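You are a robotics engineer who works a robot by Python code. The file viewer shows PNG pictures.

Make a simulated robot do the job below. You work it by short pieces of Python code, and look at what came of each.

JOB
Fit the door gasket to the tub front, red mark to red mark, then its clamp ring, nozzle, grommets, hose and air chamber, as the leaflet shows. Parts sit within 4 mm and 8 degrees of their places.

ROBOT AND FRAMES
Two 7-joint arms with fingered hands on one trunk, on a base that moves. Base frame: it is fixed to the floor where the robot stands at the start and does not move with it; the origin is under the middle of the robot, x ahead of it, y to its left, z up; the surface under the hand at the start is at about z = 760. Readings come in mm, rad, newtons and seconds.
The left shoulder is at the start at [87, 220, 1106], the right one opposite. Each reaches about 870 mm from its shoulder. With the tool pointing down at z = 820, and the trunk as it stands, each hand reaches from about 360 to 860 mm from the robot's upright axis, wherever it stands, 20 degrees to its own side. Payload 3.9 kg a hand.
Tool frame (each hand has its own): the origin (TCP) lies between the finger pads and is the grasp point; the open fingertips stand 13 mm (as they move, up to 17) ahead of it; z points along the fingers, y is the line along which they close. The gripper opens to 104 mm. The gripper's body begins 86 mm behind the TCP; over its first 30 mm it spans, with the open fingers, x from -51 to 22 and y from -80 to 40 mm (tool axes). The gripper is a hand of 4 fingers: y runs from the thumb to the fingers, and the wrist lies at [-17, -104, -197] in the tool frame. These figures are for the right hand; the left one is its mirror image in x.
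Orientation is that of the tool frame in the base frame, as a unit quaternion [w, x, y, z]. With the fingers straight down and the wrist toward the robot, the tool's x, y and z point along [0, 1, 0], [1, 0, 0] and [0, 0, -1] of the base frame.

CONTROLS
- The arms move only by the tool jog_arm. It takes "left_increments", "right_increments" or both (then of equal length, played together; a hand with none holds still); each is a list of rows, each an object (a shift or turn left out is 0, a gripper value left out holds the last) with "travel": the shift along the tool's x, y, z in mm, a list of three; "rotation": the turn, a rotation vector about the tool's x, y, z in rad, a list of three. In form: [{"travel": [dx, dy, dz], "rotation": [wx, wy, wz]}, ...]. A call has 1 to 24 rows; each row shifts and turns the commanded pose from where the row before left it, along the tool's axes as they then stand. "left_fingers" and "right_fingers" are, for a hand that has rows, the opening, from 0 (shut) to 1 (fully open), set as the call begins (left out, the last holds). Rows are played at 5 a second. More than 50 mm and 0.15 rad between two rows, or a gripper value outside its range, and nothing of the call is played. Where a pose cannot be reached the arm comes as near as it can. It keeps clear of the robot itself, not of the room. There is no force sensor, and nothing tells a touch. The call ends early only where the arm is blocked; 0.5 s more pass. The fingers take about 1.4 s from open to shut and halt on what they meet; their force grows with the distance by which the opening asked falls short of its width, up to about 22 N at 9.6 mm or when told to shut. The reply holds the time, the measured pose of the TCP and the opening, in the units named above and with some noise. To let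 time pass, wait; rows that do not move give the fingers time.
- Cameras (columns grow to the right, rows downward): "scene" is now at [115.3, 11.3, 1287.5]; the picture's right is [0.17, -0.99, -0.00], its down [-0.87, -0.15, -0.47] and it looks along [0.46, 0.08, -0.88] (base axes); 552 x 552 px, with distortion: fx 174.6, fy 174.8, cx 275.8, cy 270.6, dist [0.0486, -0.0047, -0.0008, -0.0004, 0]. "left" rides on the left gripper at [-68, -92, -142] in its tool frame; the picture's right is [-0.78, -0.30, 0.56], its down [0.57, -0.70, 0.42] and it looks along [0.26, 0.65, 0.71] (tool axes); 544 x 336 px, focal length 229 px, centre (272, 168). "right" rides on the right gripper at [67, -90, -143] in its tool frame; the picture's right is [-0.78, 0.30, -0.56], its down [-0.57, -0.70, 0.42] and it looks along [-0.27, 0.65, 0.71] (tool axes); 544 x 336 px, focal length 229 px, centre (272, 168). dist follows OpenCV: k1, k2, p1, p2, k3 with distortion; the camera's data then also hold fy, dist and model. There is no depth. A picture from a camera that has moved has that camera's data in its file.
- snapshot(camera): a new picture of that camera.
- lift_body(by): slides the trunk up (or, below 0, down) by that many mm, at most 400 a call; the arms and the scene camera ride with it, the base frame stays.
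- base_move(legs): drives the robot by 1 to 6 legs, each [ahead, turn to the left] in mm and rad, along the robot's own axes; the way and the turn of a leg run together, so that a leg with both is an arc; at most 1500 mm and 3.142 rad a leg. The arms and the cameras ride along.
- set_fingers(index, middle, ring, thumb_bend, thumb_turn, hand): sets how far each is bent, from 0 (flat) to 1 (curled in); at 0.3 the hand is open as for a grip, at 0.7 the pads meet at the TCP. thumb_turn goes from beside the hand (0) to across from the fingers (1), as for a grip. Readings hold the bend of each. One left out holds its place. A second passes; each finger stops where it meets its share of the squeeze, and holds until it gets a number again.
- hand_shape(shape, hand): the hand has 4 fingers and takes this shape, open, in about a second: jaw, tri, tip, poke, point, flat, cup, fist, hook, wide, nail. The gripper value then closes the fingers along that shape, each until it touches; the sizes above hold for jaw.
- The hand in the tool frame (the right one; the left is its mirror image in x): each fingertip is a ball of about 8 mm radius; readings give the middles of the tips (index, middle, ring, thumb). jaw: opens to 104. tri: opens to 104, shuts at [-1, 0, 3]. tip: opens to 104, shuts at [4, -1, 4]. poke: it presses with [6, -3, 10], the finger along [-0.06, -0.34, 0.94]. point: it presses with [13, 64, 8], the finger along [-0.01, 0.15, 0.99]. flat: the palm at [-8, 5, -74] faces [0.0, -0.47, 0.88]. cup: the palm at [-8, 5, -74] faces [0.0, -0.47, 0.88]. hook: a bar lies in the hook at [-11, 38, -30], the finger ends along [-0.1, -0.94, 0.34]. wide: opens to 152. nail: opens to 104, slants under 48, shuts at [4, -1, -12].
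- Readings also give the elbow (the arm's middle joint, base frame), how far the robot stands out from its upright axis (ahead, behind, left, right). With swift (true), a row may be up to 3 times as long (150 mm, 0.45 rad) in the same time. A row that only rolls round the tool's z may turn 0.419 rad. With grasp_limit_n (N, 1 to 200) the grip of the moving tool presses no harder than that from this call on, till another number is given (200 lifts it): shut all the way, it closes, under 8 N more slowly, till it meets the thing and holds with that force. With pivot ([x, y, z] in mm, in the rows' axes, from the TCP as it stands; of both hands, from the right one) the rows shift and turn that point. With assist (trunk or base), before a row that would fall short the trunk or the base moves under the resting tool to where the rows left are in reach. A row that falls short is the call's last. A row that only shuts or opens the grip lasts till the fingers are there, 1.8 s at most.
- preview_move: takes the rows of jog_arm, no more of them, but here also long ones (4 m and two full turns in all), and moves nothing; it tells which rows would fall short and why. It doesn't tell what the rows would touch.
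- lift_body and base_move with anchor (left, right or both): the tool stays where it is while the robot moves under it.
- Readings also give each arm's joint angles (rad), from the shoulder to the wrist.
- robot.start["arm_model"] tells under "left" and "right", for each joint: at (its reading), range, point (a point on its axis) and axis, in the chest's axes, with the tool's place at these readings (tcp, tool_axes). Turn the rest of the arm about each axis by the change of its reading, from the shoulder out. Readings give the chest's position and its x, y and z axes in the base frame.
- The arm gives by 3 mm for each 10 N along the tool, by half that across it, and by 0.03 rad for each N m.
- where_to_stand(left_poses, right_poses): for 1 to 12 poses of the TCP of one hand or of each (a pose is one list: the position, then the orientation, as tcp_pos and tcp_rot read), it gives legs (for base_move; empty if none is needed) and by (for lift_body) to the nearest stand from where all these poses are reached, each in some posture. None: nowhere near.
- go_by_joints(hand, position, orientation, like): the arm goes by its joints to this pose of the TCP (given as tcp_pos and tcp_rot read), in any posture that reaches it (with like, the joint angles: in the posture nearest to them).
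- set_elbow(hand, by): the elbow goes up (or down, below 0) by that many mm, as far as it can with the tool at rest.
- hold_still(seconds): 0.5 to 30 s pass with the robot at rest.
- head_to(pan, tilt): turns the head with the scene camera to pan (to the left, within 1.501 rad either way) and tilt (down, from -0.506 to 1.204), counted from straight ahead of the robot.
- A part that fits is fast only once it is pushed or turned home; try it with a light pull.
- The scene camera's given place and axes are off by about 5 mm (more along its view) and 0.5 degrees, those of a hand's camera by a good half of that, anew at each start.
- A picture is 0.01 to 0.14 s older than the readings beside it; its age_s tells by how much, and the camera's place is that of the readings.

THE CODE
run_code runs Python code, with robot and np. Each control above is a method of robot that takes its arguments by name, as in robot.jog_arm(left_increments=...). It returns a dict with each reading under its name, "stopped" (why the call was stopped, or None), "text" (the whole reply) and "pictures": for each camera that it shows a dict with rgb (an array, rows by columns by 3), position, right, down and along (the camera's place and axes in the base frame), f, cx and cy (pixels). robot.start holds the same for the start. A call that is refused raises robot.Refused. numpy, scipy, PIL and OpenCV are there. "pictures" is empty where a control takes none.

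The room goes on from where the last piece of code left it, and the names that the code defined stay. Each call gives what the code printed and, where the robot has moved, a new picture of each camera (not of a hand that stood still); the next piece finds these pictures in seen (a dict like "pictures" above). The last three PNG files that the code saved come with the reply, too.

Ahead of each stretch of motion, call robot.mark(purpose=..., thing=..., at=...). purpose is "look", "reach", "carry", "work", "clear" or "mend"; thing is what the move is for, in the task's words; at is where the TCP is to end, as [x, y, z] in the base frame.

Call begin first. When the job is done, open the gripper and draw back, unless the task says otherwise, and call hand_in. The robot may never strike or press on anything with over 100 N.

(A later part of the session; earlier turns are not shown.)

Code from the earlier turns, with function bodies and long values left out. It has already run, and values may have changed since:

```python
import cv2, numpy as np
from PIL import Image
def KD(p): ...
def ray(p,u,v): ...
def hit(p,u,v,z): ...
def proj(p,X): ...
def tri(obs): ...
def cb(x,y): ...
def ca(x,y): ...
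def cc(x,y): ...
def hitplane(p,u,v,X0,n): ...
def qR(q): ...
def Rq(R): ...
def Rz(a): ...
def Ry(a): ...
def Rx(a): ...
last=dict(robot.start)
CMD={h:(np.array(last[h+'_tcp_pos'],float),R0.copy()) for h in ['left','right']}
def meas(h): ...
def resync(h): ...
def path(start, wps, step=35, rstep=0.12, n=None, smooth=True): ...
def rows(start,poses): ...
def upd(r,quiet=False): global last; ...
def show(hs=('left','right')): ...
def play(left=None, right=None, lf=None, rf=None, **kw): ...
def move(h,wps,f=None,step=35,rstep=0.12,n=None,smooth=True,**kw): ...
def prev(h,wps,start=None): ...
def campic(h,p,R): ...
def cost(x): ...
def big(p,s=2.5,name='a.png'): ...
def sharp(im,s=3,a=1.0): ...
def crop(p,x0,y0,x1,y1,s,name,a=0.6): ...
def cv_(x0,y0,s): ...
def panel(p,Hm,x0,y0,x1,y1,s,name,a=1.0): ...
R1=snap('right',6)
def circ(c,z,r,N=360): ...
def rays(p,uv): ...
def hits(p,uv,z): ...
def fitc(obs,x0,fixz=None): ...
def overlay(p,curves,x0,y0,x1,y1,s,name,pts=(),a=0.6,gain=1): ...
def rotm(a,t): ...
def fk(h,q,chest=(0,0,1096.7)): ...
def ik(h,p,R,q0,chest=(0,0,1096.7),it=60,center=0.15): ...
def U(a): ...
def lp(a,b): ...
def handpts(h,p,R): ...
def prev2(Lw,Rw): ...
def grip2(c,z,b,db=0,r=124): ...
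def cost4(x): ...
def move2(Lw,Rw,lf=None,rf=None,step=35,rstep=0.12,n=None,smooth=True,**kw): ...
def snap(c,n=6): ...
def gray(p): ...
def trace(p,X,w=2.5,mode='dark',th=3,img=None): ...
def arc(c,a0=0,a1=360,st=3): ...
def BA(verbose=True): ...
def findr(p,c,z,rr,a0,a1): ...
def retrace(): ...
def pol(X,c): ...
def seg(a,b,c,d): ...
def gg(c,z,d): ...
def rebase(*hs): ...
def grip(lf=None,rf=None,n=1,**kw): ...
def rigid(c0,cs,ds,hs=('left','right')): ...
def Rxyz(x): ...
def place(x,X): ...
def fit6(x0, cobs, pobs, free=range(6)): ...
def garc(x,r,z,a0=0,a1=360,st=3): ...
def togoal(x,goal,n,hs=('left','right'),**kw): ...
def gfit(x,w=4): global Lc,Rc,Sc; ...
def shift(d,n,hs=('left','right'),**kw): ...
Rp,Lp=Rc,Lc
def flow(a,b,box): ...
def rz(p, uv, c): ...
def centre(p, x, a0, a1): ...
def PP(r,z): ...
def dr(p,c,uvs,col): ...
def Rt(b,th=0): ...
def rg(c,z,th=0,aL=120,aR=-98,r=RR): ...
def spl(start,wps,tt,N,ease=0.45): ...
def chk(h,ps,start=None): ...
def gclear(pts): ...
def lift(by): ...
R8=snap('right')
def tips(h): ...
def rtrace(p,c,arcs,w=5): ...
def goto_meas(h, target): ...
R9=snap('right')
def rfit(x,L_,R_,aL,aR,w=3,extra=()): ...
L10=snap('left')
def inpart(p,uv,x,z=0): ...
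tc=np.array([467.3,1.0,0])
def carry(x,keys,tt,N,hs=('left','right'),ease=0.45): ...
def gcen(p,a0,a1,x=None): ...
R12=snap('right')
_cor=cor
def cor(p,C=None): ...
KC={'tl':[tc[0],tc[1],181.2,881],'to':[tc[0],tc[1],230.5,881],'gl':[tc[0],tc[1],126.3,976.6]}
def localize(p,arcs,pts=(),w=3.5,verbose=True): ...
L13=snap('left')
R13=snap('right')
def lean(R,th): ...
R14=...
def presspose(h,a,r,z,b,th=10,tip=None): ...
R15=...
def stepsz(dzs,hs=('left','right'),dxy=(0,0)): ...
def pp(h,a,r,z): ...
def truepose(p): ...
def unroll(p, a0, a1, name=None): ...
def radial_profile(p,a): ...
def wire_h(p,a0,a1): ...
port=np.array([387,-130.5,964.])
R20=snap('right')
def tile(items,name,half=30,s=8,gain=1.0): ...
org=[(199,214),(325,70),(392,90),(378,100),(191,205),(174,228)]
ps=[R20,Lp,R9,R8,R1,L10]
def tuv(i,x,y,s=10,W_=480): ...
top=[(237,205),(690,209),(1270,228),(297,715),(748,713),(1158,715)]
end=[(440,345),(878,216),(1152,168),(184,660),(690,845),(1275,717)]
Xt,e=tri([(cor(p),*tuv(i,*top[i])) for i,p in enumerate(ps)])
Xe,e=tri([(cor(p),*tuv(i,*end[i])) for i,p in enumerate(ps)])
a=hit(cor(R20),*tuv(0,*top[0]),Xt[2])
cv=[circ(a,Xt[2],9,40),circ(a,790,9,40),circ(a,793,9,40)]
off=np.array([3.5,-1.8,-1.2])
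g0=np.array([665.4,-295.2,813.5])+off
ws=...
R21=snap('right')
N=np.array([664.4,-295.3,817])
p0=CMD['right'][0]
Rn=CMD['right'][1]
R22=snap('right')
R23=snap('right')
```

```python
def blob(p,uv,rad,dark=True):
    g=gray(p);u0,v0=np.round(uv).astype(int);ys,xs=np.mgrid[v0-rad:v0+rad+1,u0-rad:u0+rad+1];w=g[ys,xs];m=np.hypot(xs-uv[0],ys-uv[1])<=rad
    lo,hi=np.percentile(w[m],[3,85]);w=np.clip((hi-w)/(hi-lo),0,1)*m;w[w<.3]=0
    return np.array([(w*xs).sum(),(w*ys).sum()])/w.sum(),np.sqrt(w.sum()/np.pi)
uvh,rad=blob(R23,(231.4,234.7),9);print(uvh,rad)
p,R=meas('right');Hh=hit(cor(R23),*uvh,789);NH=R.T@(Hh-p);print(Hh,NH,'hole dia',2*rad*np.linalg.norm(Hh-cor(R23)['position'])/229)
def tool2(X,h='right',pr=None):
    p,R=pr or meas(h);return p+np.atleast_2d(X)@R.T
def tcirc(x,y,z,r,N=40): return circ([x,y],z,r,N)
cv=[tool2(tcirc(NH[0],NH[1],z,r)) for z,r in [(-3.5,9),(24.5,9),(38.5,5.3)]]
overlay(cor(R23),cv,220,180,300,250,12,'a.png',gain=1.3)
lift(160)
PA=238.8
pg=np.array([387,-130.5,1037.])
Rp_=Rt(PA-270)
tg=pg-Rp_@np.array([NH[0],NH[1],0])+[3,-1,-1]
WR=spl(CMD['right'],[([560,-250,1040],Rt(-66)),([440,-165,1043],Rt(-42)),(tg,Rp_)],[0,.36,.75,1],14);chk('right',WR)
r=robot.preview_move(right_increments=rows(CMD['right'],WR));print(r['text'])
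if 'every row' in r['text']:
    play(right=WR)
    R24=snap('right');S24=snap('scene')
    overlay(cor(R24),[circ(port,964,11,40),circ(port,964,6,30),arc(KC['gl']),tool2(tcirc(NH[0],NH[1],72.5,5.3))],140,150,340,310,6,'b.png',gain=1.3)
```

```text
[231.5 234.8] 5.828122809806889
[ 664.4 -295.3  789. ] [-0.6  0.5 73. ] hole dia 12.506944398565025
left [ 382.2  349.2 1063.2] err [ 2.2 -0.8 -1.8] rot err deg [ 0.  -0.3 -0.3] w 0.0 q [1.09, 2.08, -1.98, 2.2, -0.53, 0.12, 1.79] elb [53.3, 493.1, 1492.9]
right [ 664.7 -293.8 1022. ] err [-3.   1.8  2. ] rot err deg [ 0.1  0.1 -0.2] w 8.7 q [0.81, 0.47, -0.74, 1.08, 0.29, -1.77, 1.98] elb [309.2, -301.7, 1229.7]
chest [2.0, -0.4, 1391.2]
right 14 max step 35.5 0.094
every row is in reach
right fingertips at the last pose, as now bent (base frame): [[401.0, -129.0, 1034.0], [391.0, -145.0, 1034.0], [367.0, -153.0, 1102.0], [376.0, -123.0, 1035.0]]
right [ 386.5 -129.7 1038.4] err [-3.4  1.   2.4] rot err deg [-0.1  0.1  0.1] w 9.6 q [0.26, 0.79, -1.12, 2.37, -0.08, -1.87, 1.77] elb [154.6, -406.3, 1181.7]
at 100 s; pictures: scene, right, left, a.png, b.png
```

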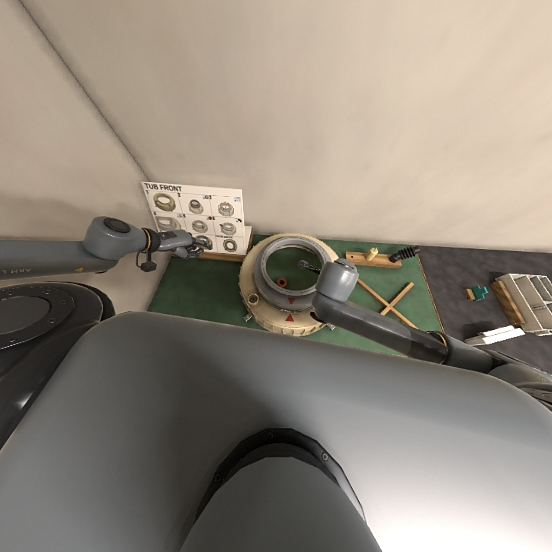

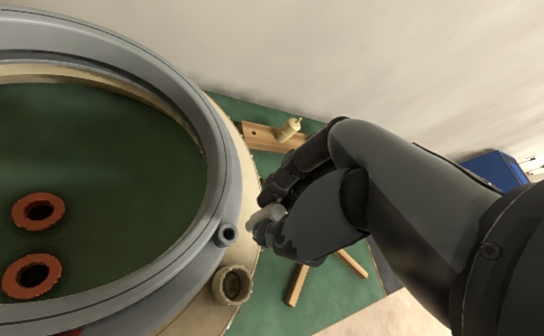

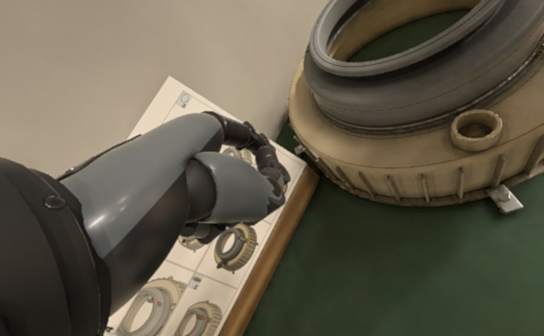

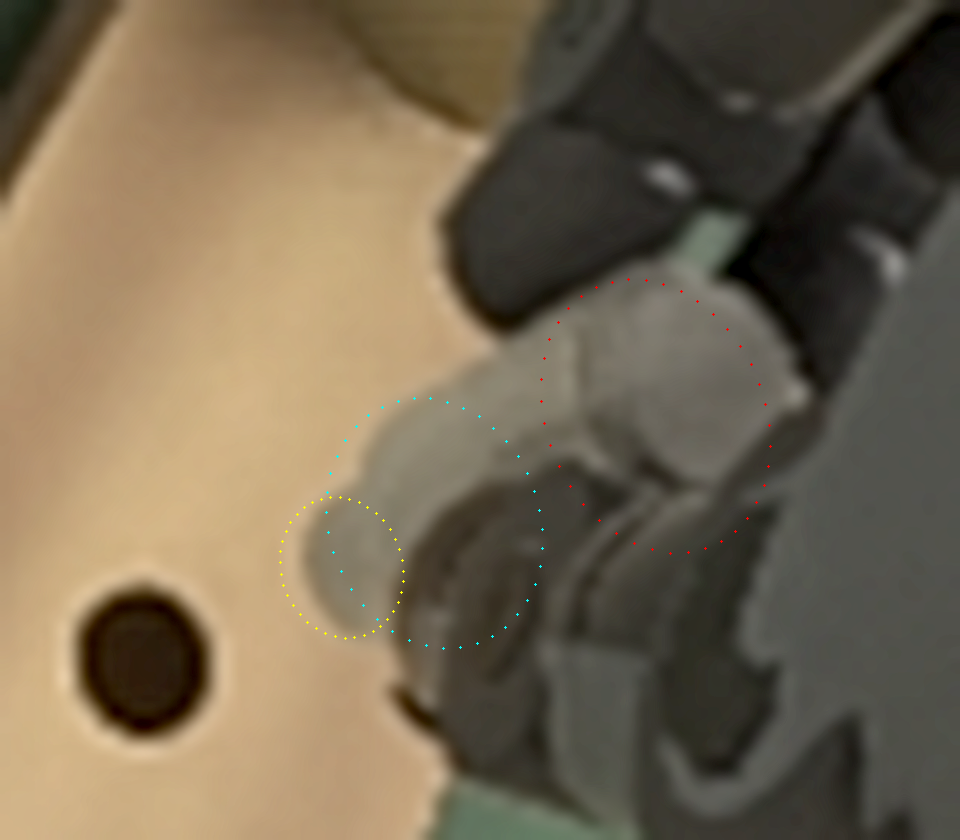

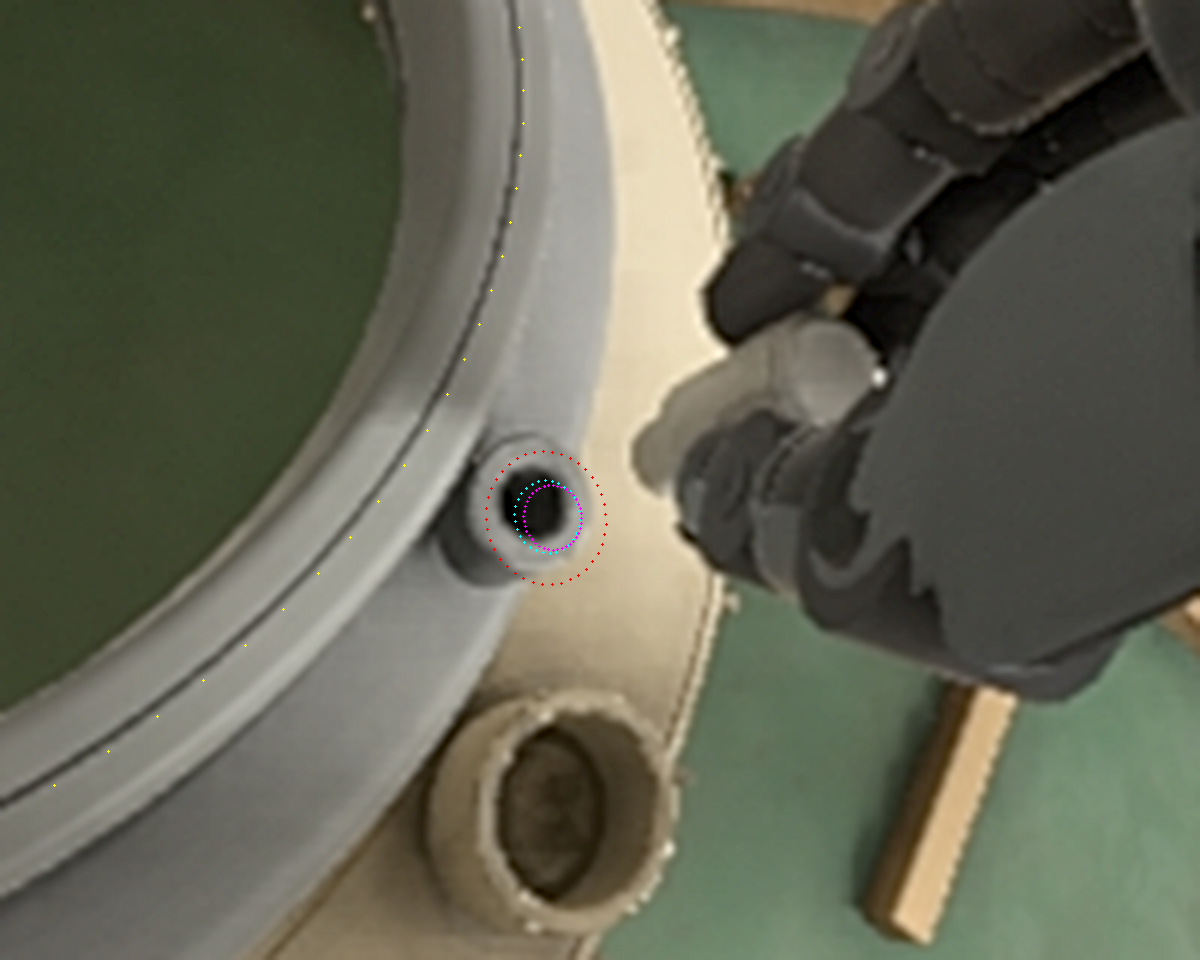

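```python
localize(R24,[('gl',-170,40),('to',250,300)],w=4)
localize(R15,[('tl',242,285),('to',232,290),('gl',215,360)],w=4)
tile([(R24,port),(R13,port),(R14,port),(R12,port),(R15,port),(L13,port)],'a.png',half=20,s=12,gain=1.3)
```

```text
right fix [5.47, 0.38, 3.8, -0.19, -1.11, 0.3] med res px 0.13 [101, 7]
right fix [-0.85, -0.6, 2.39, 0.22, 0.12, -0.06] med res px 0.11 [22, 26, 68]
tile origin 210 216
tile origin 200 132
tile origin 194 139
tile origin 200 140
tile origin 117 28
tile origin 284 0
at 100 s; pictures: a.png
```

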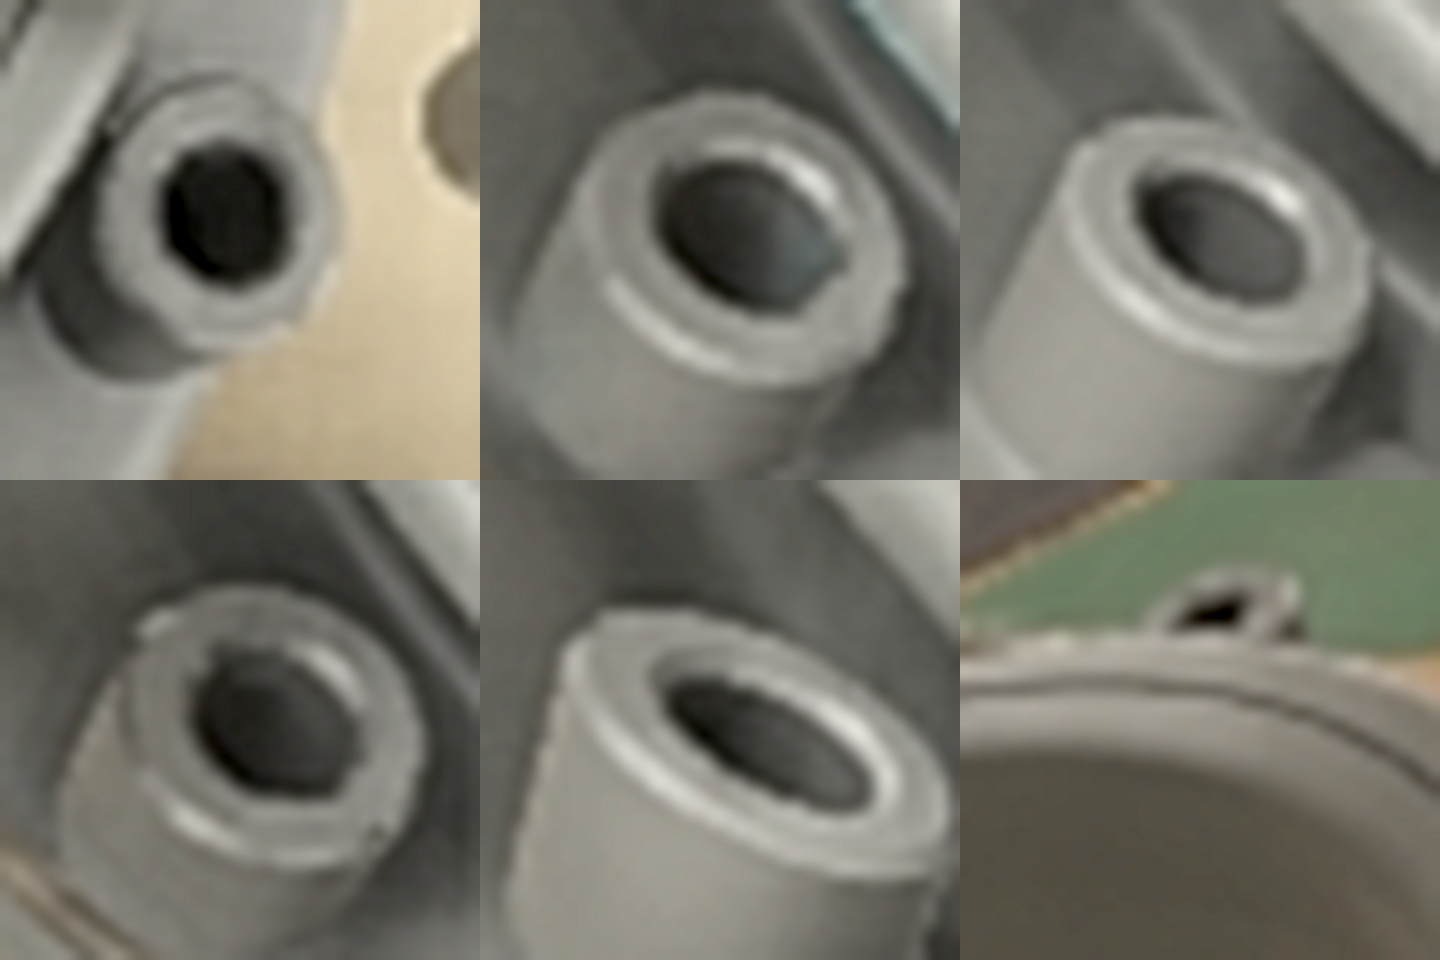

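```python
localize(R24,[('gl',-170,40)],w=4)
org=[(210,216),(200,132),(194,139),(200,140),(117,28),(284,0)];ps=[R24,R13,R14,R12,R15,L13]
cs=[(223,217),(745,228),(1222,232),(277,718),(765,735),(1222,610)]
uvs=[tuv(i,*cs[i],s=12) for i in range(6)]
Xp,e=tri([(cor(p),*uv) for p,uv in zip(ps,uvs)]);print(Xp,pol(Xp,tc),e)
Xp2,e=tri([(cor(p),*uv) for p,uv in list(zip(ps,uvs))[1:]]);print(Xp2,pol(Xp2,tc),e)
p,R=meas('right');TP=truepose(R24)
print('true tcp',TP(p),p)
for z in (961,963,965):
    X=hit(_cor(R24),*uvs[0],z);print(z,X,R.T@(X-p),'dia',[round(2*np.linalg.norm(hit(_cor(R24),*tuv(0,*a,s=12),z)-X),1) for a in [(215,80),(235,353),(100,215),(342,225)]])
print('port in tool',R.T@(np.linalg.solve((TP(p+np.eye(3))-TP(p)).T,Xp-TP(p)[0])))
print(flow(R23,R24,(246,200,290,232)))
```

```text
right fix [1.47, 0.27, -0.61, -0.09, -0.05, 0.02] med res px 0.0 [101]
[ 387.7 -129.2  964.4] (152.6, -121.4, 964.4) [array([0.5, 0.4]), array([-0.5, -0. ]), array([0. , 0.1]), array([-1.1, -0.2]), array([-1.3, -1.3]), array([-1.8,  1.3])]
[ 387.6 -129.6  964.7] (152.9, -121.4, 964.7) [array([-0.6,  0.1]), array([-0.1,  0.2]), array([-1.2, -0.1]), array([-1.5, -1.5]), array([-1.8,  0.9])]
true tcp [[ 385.5 -130.5 1039.4]] [ 386.5 -129.7 1038.4]
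961 [ 389.7 -129.1  961. ] [ 2.3  2.5 77.4] dia [np.float64(23.5), np.float64(22.4), np.float64(22.1), np.float64(22.5)]
963 [ 389.3 -128.2  963. ] [ 2.9  1.7 75.4] dia [np.float64(23.3), np.float64(22.2), np.float64(21.9), np.float64(22.3)]
965 [ 388.9 -127.2  965. ] [ 3.5  0.8 73.4] dia [np.float64(23.0), np.float64(22.0), np.float64(21.7), np.float64(22.1)]
port in tool [ 2.3  1.4 74.9]
([0.1599999964237213, -0.09000000357627869], 0.85)
at 100 s; pictures: none, as the robot has not moved
```

```python
NA=np.array([-1.4,1.1])
def tmove(h,ds,**kw):
    p,R=CMD[h];return play(**{h:[(p+R@np.array(d,float),R) for d in ds]},**kw)
tmove('right',[[1.8,.1,10],[3.4,.3,21],[4.1,.3,29],[4.1,.3,32]])
R25=snap('right',8);localize(R25,[('gl',-170,40)],w=4)
p,R=meas('right');TP=truepose(R25)
def intool(X,pic):
    p,R=meas(pic['cam']);TP=truepose(pic);return R.T@(np.linalg.solve((TP(p+np.eye(3))-TP(p)).T,X-TP(p)[0]))
print('port in tool',intool(Xp,R25))
cv=[circ(Xp,Xp[2],11.2,40),circ(Xp,Xp[2],6.2,30)]+[TP(tool2(tcirc(*NA,z,r))) for z,r in [(24,8.7),(37.5,5.3)]]
overlay(cor(R25),cv,215,185,295,255,12,'a.png',gain=1.4)
```

```text
right [ 389.9 -125.9 1005.1] err [-2.4  1.5  1.1] rot err deg [-0.1  0.1  0. ] w 9.6 q [0.24, 0.77, -1.16, 2.28, -0.12, -1.79, 1.79] elb [149.9, -401.2, 1178.8]
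right fix [0.42, 0.38, 0.48, -0.14, 0.1, -0.1] med res px 0.0 [86]
port in tool [-2.5  0.  40.5]
at 101 s; pictures: scene, right, a.png
```

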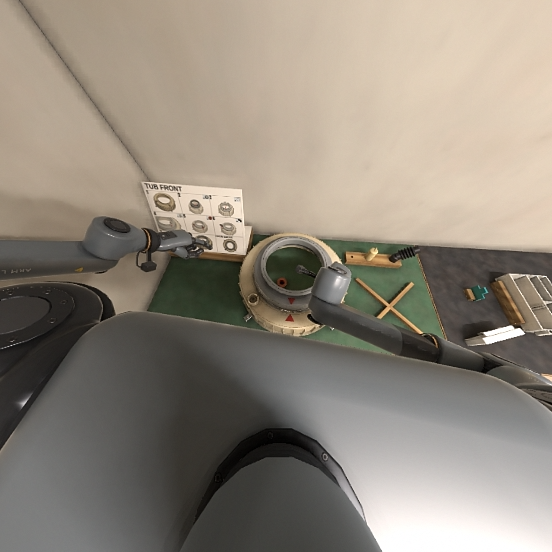

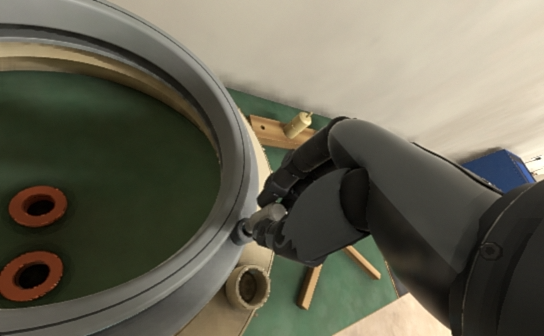

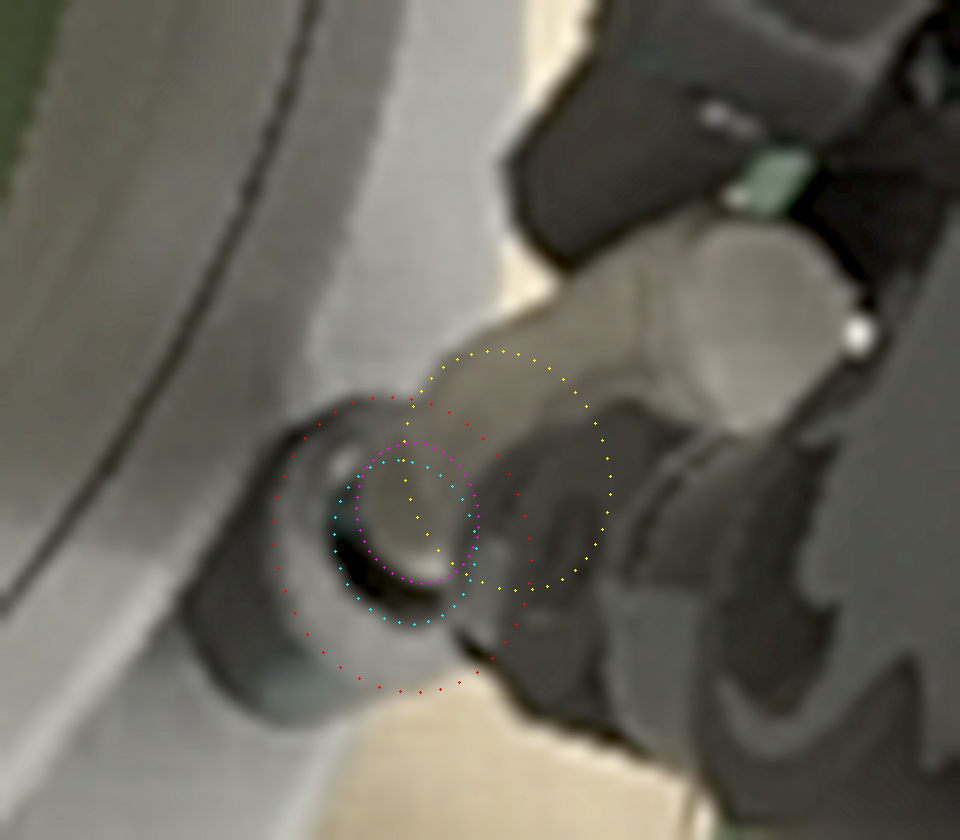

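```python
robot.mark(purpose='work',thing='nozzle',at=[388,-129,988])
tmove('right',[[-.8,-.9,1],[-.8,-.9,3.5],[-.8,-.9,6],[-.8,-.9,9],[-.8,-.9,12]])
def nzlook(name='a.png'):
    Rx_=snap('right',8);localize(Rx_,[('gl',-170,40)],w=4);TP=truepose(Rx_)
    print('port in tool',intool(Xp,Rx_),'nozzle shift px',flow(R24,Rx_,(262,200,290,220)),last['right_fingertips'])
    cv=[circ(Xp,Xp[2],11.2,40),circ(Xp,Xp[2],6.2,30)]+[TP(tool2(tcirc(*NA,z,r))) for z,r in [(24,8.7)]]
    overlay(cor(Rx_),cv,215,185,295,255,12,name,gain=1.4);return Rx_
R26=nzlook()
```

```text
right [ 389.5 -126.1  992.5] err [-1.6  1.5  0.5] rot err deg [-0.1  0.1  0.1] w 9.6 q [0.23, 0.77, -1.17, 2.26, -0.14, -1.76, 1.81] elb [145.3, -402.9, 1175.4]
right fix [1.39, 0.22, -0.13, -0.01, 0.14, 0.01] med res px 0.01 [81]
port in tool [-1.9 -0.2 29.1] nozzle shift px ([-0.27000001072883606, 0.5799999833106995], 0.84) [[7.6, 12.5, 4.5], [-12.2, 11.3, 3.2], [-30.3, -4.4, -64.5], [-0.1, -13.0, 3.6]]
at 102 s; pictures: scene, right, a.png
```

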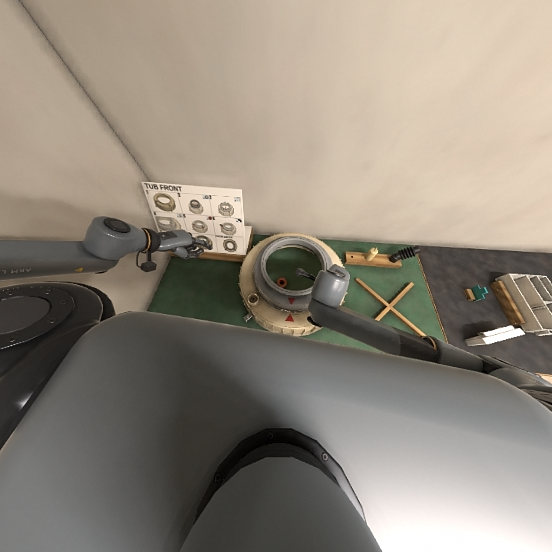

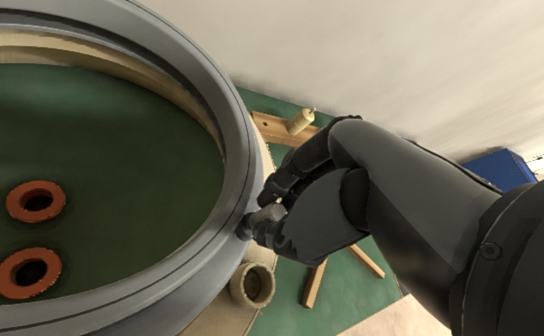

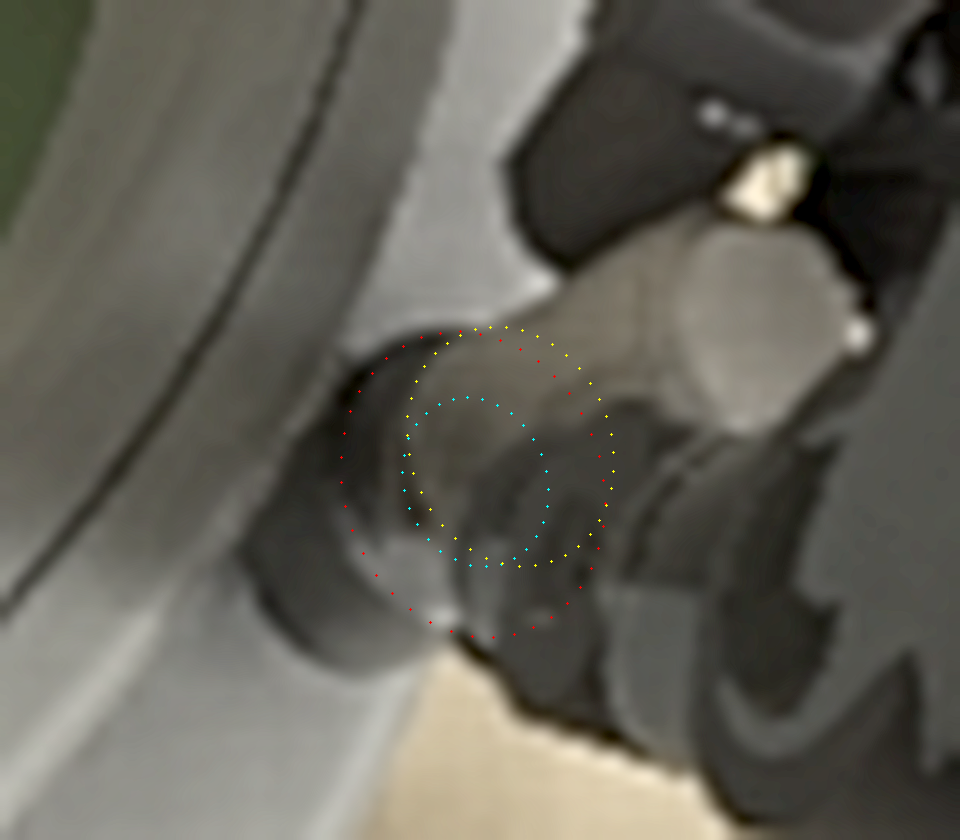

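```python
tmove('right',[[0,0,2.5],[0,0,5],[0,0,7.5],[0,0,9.5],[0,0,10.5]],grasp_limit_n=22)
R27=nzlook('a.png')
tmove('right',[[0,0,-3],[0,0,-6],[0,0,-8.5]])
R28=nzlook('b.png')
print('gasket flow',flow(R27,R28,(180,200,250,270)))
```

```text
right [ 388.1 -126.5  985.4] err [-3.   1.1  3.9] rot err deg [-0.1 -0.3  0. ] w 9.1 q [0.23, 0.78, -1.19, 2.23, -0.14, -1.74, 1.83] elb [148.1, -404.0, 1176.0]
right fix [1.03, -0.27, 0.04, -0.01, 0.1, 0.02] med res px 0.01 [79]
port in tool [-1.6  0.3 21.8] nozzle shift px ([-0.17000000178813934, 0.7900000214576721], 0.72) [[7.7, 11.8, 3.9], [-12.2, 11.3, 3.2], [-30.3, -4.4, -64.5], [-0.1, -13.0, 3.6]]
right [ 388.3 -126.9  992.3] err [-2.8  0.7  2.3] rot err deg [-0.1  0.2  0. ] w 8.7 q [0.24, 0.78, -1.18, 2.25, -0.13, -1.76, 1.82] elb [151.1, -402.9, 1175.2]
right fix [-0.22, -0.6, 0.92, -0.04, -0.0, 0.01] med res px 0.04 [81]
port in tool [-2.4 -0.1 27.3] nozzle shift px ([-0.5799999833106995, 1.2100000381469727], 0.72) [[7.7, 11.8, 3.9], [-12.2, 11.3, 3.2], [-30.3, -4.4, -64.5], [-0.1, -13.0, 3.6]]
gasket flow ([-2.7799999713897705, 1.1100000143051147], 0.93)
at 105 s; pictures: scene, a.png, b.png
```

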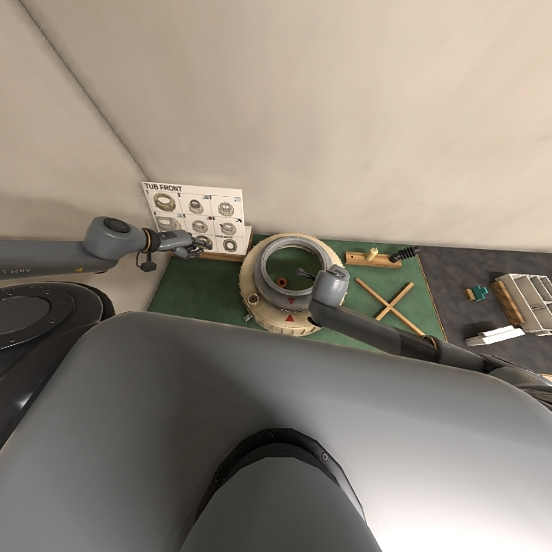

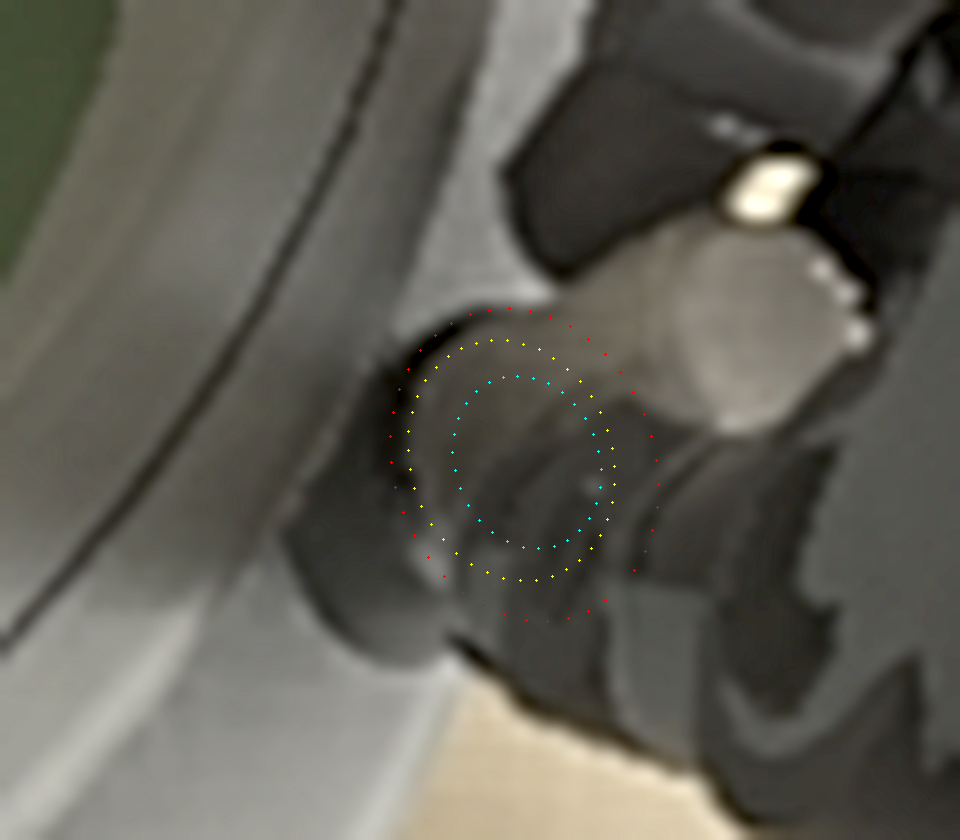

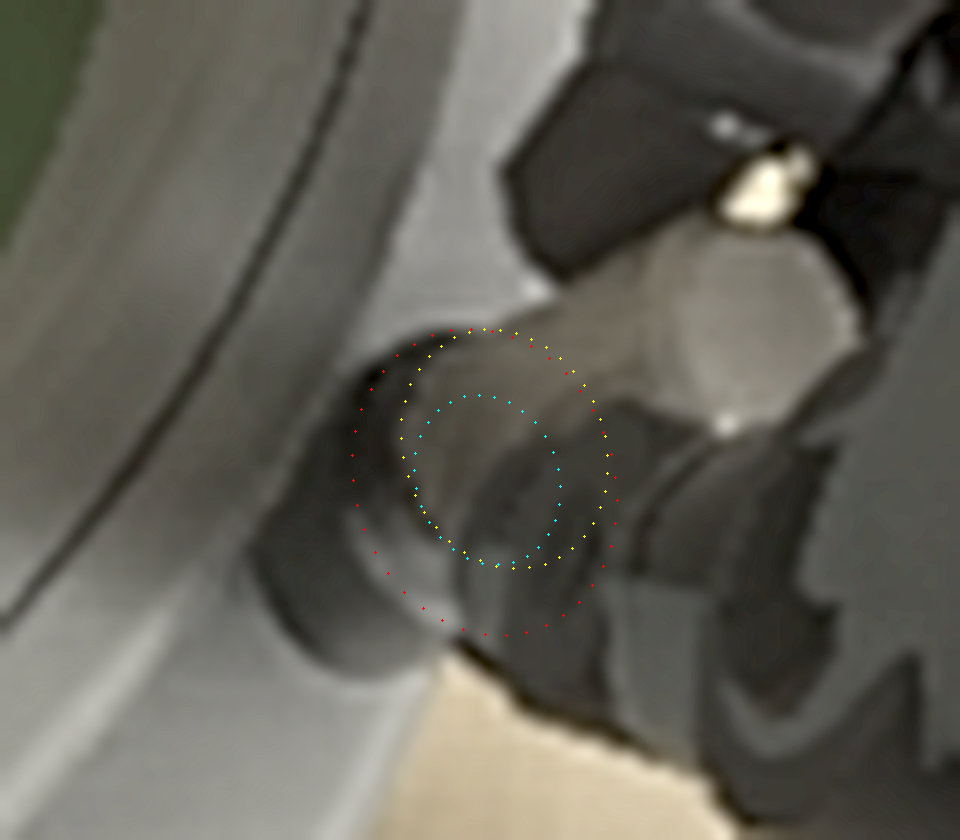

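```python
tmove('right',[[0,0,4],[0,0,8],[0,0,10.5],[0,0,12.5],[0,0,13.5]])
R29=nzlook('a.png');print('gasket flow',flow(R27,R29,(180,200,250,270)))
S29=snap('scene',10);crop(S29,290,250,370,330,12,'b.png')
```

```text
right [ 389.2 -127.4  985.8] err [-1.9  0.2  9.3] rot err deg [-0.2 -0.4  0. ] w 8.9 q [0.23, 0.77, -1.19, 2.23, -0.15, -1.74, 1.82] elb [148.8, -399.7, 1177.3]
right fix [1.0, -0.83, 0.07, 0.07, 0.17, 0.05] med res px 0.04 [79]
port in tool [-1.7 -1.8 22.6] nozzle shift px ([-0.20999999344348907, 1.1299999952316284], 0.73) [[8.5, 11.2, 2.6], [-11.2, 10.6, 3.2], [-30.3, -4.4, -64.5], [-0.1, -13.0, 3.6]]
gasket flow ([-0.019999999552965164, 0.5], 0.98)
at 106 s; pictures: scene, right, a.png, b.png
```

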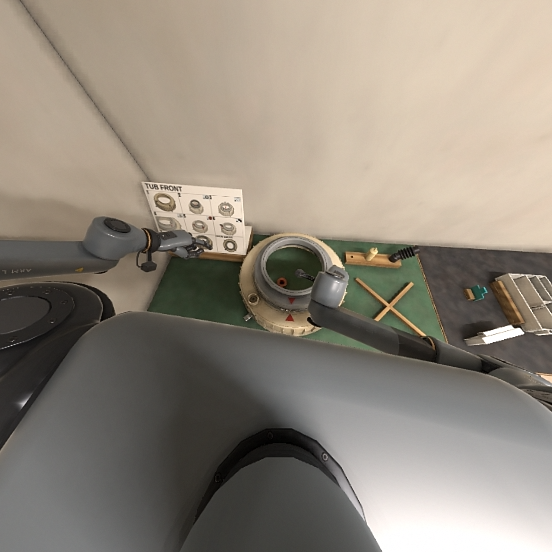

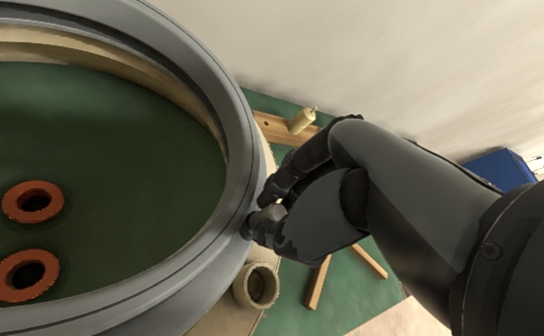

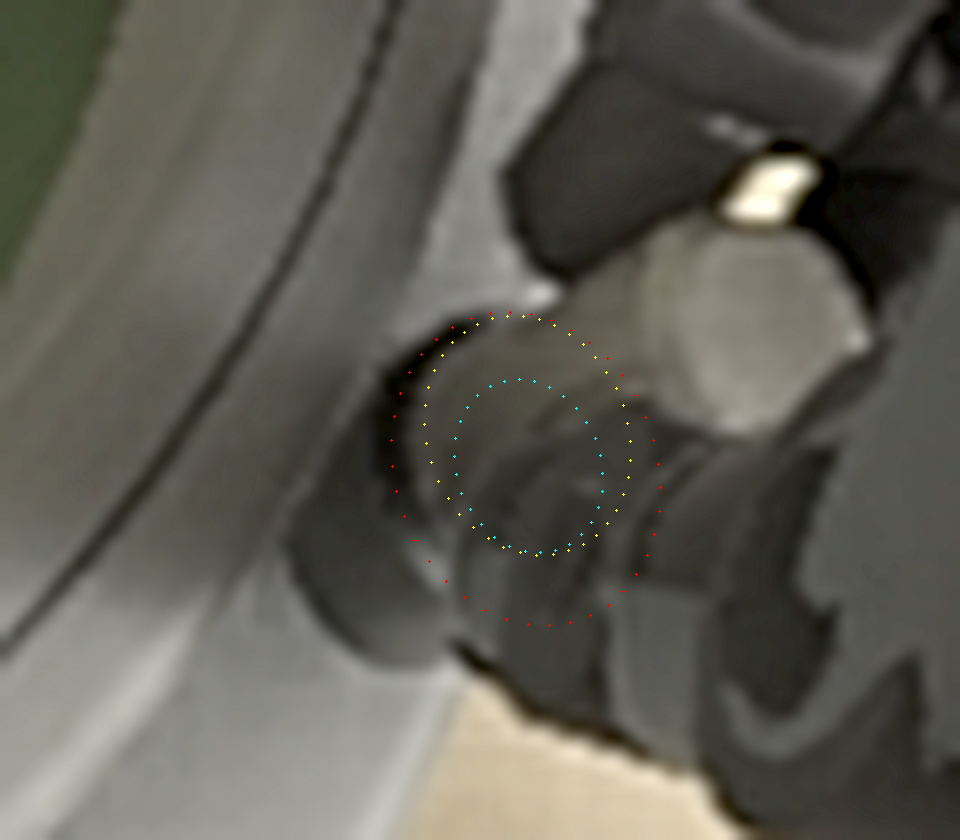

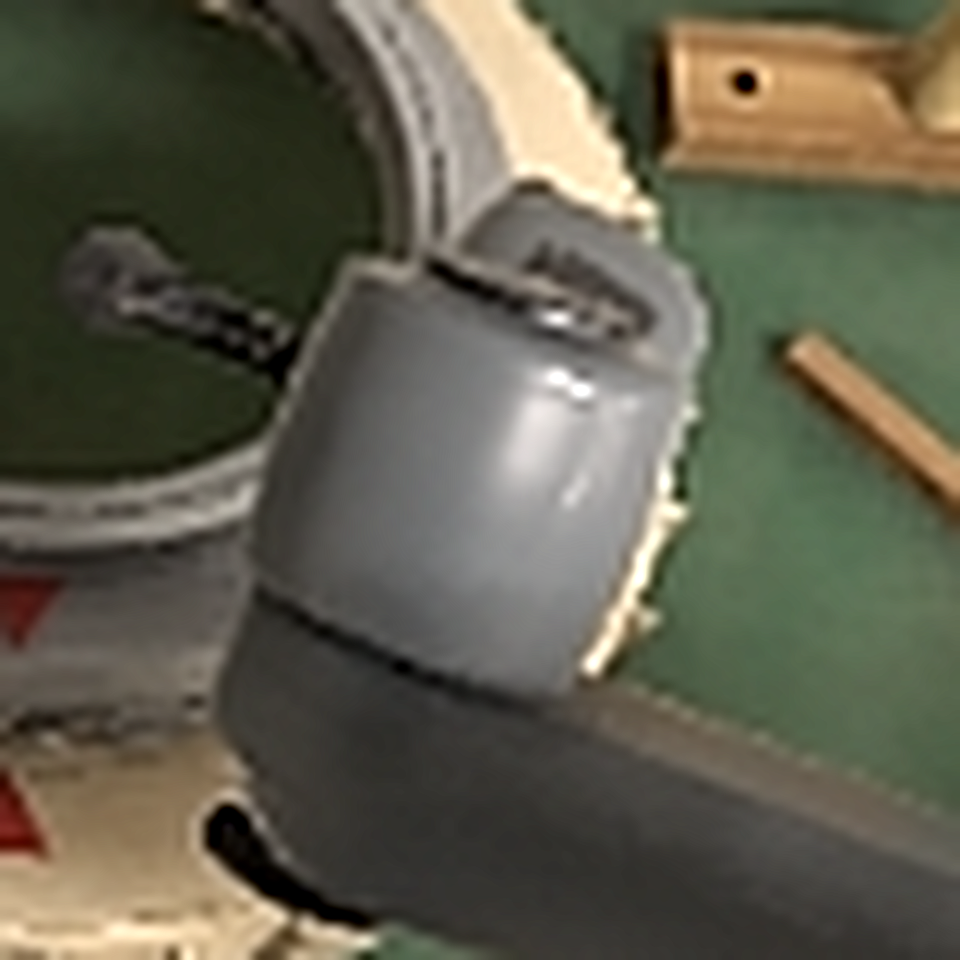

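```python
tmove('right',[[0,0,-4],[0,0,-8],[0,0,-11.3]])
R30=nzlook('a.png');print('gasket flow',flow(R29,R30,(180,200,250,270)))
```

```text
right [ 388.2 -126.4  987.9] err [-2.9  1.2  0.1] rot err deg [-0.2  0.4  0. ] w 8.7 q [0.23, 0.77, -1.18, 2.24, -0.14, -1.75, 1.81] elb [148.8, -399.7, 1177.3]
right fix [0.33, 0.76, 0.06, -0.14, 0.01, -0.08] med res px 0.0 [79]
port in tool [-1.4  1.9 23.2] nozzle shift px ([-0.6200000047683716, 1.3799999952316284], 0.75) [[8.4, 11.6, 3.3], [-11.2, 10.6, 3.2], [-30.3, -4.4, -64.5], [-0.1, -13.0, 3.6]]
gasket flow ([-0.41999998688697815, -0.6100000143051147], 0.97)
at 107 s; pictures: scene, a.png
```

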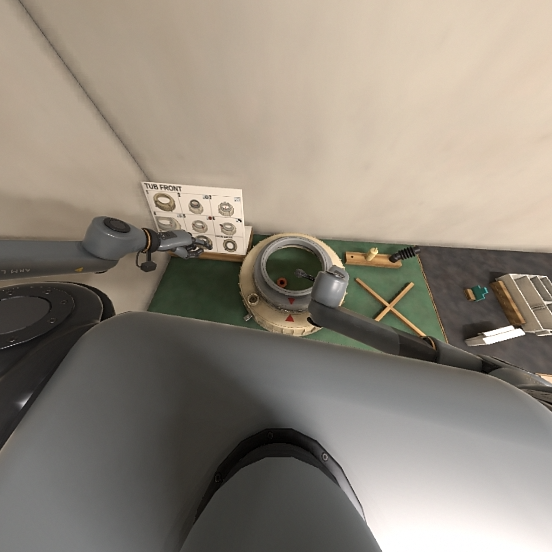

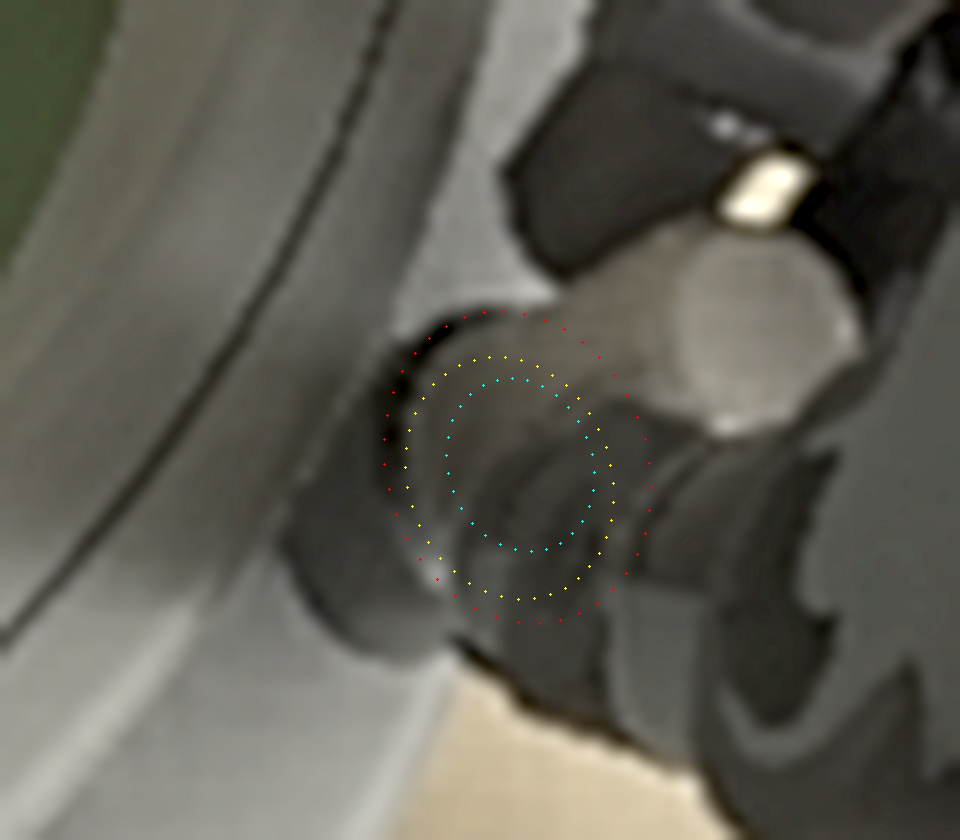

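```python
tmove('right',[[0,0,-1.5],[0,0,-2.5]])
R31=nzlook('a.png');print('gasket flow',flow(R29,R31,(180,200,250,270)),flow(R30,R31,(180,200,250,270)))
```

```text
right [ 389.4 -126.9  991.5] err [-1.7  0.7  1.2] rot err deg [-0.1  0.1 -0.1] w 8.7 q [0.23, 0.78, -1.18, 2.25, -0.14, -1.76, 1.81] elb [148.2, -404.5, 1177.3]
right fix [1.18, 0.21, -0.76, 0.05, 0.12, 0.01] med res px 0.0 [81]
port in tool [-1.7 -0.2 28.4] nozzle shift px ([-0.3100000023841858, 1.0499999523162842], 0.76) [[8.4, 11.6, 3.3], [-11.2, 10.6, 3.2], [-30.3, -4.4, -64.5], [-0.1, -13.0, 3.6]]
gasket flow ([-3.319999933242798, 0.949999988079071], 0.91) ([-2.930000066757202, 1.5299999713897705], 0.94)
at 108 s; pictures: scene, right, a.png
```

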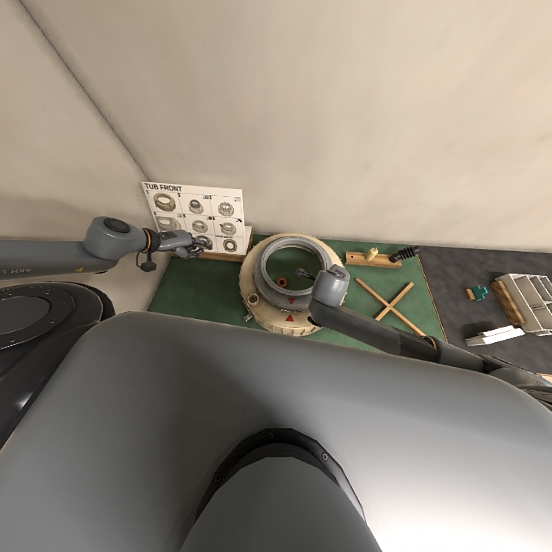

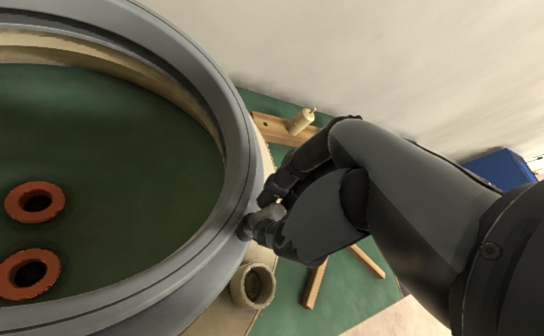

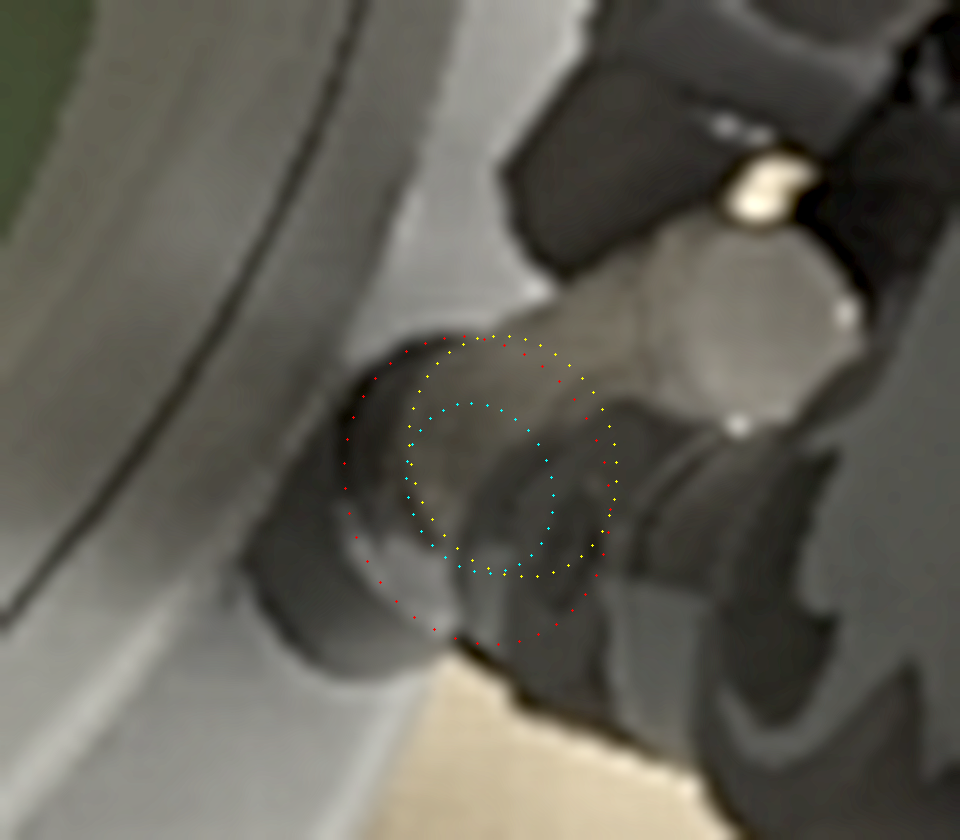

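```python
robot.mark(purpose='mend',thing='nozzle',at=[388,-129,986])
tmove('right',[[0,0,3.5],[0,0,7],[0,0,10],[0,0,12]])
R32=nzlook('a.png');print('gasket flow vs pressed',flow(R29,R32,(180,200,250,270)))
robot.mark(purpose='work',thing='nozzle',at=[388,-129,986])
tmove('right',[[0,0,-3],[0,0,-6],[0,0,-8.2]])
R33=nzlook('b.png');print('gasket flow',flow(R32,R33,(180,200,250,270)),CMD['right'][0])
```

```text
right [ 387.7 -126.1  986.6] err [-3.4  1.5  8.3] rot err deg [-0.2 -0.4  0. ] w 8.9 q [0.22, 0.77, -1.18, 2.23, -0.15, -1.74, 1.82] elb [146.2, -401.4, 1172.6]
right fix [1.89, -0.39, 0.04, 0.03, 0.2, 0.05] med res px 0.01 [79]
port in tool [-1.   0.3 23.7] nozzle shift px ([-0.07999999821186066, 0.9800000190734863], 0.74) [[8.0, 10.9, 2.9], [-11.2, 10.6, 3.2], [-30.3, -4.4, -64.5], [-0.1, -13.0, 3.6]]
gasket flow vs pressed ([-0.20999999344348907, -0.3100000023841858], 0.99)
right [ 389.2 -126.4  986.4] err [-1.9  1.2 -0.1] rot err deg [-0.2  0.1  0.1] w 8.3 q [0.24, 0.78, -1.19, 2.24, -0.14, -1.75, 1.82] elb [149.3, -401.3, 1174.9]
right fix [0.1, -0.47, -0.26, 0.03, 0.07, -0.02] med res px 0.03 [79]
port in tool [-3.2 -0.2 22.6] nozzle shift px ([-0.5400000214576721, 1.2000000476837158], 0.75) [[7.7, 10.8, 3.4], [-11.2, 10.6, 3.2], [-30.3, -4.4, -64.5], [-0.1, -13.0, 3.6]]
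gasket flow ([-0.23000000417232513, -0.36000001430511475], 0.98) [ 391.1 -127.6  986.5]
at 110 s; pictures: scene, right, a.png, b.png
```

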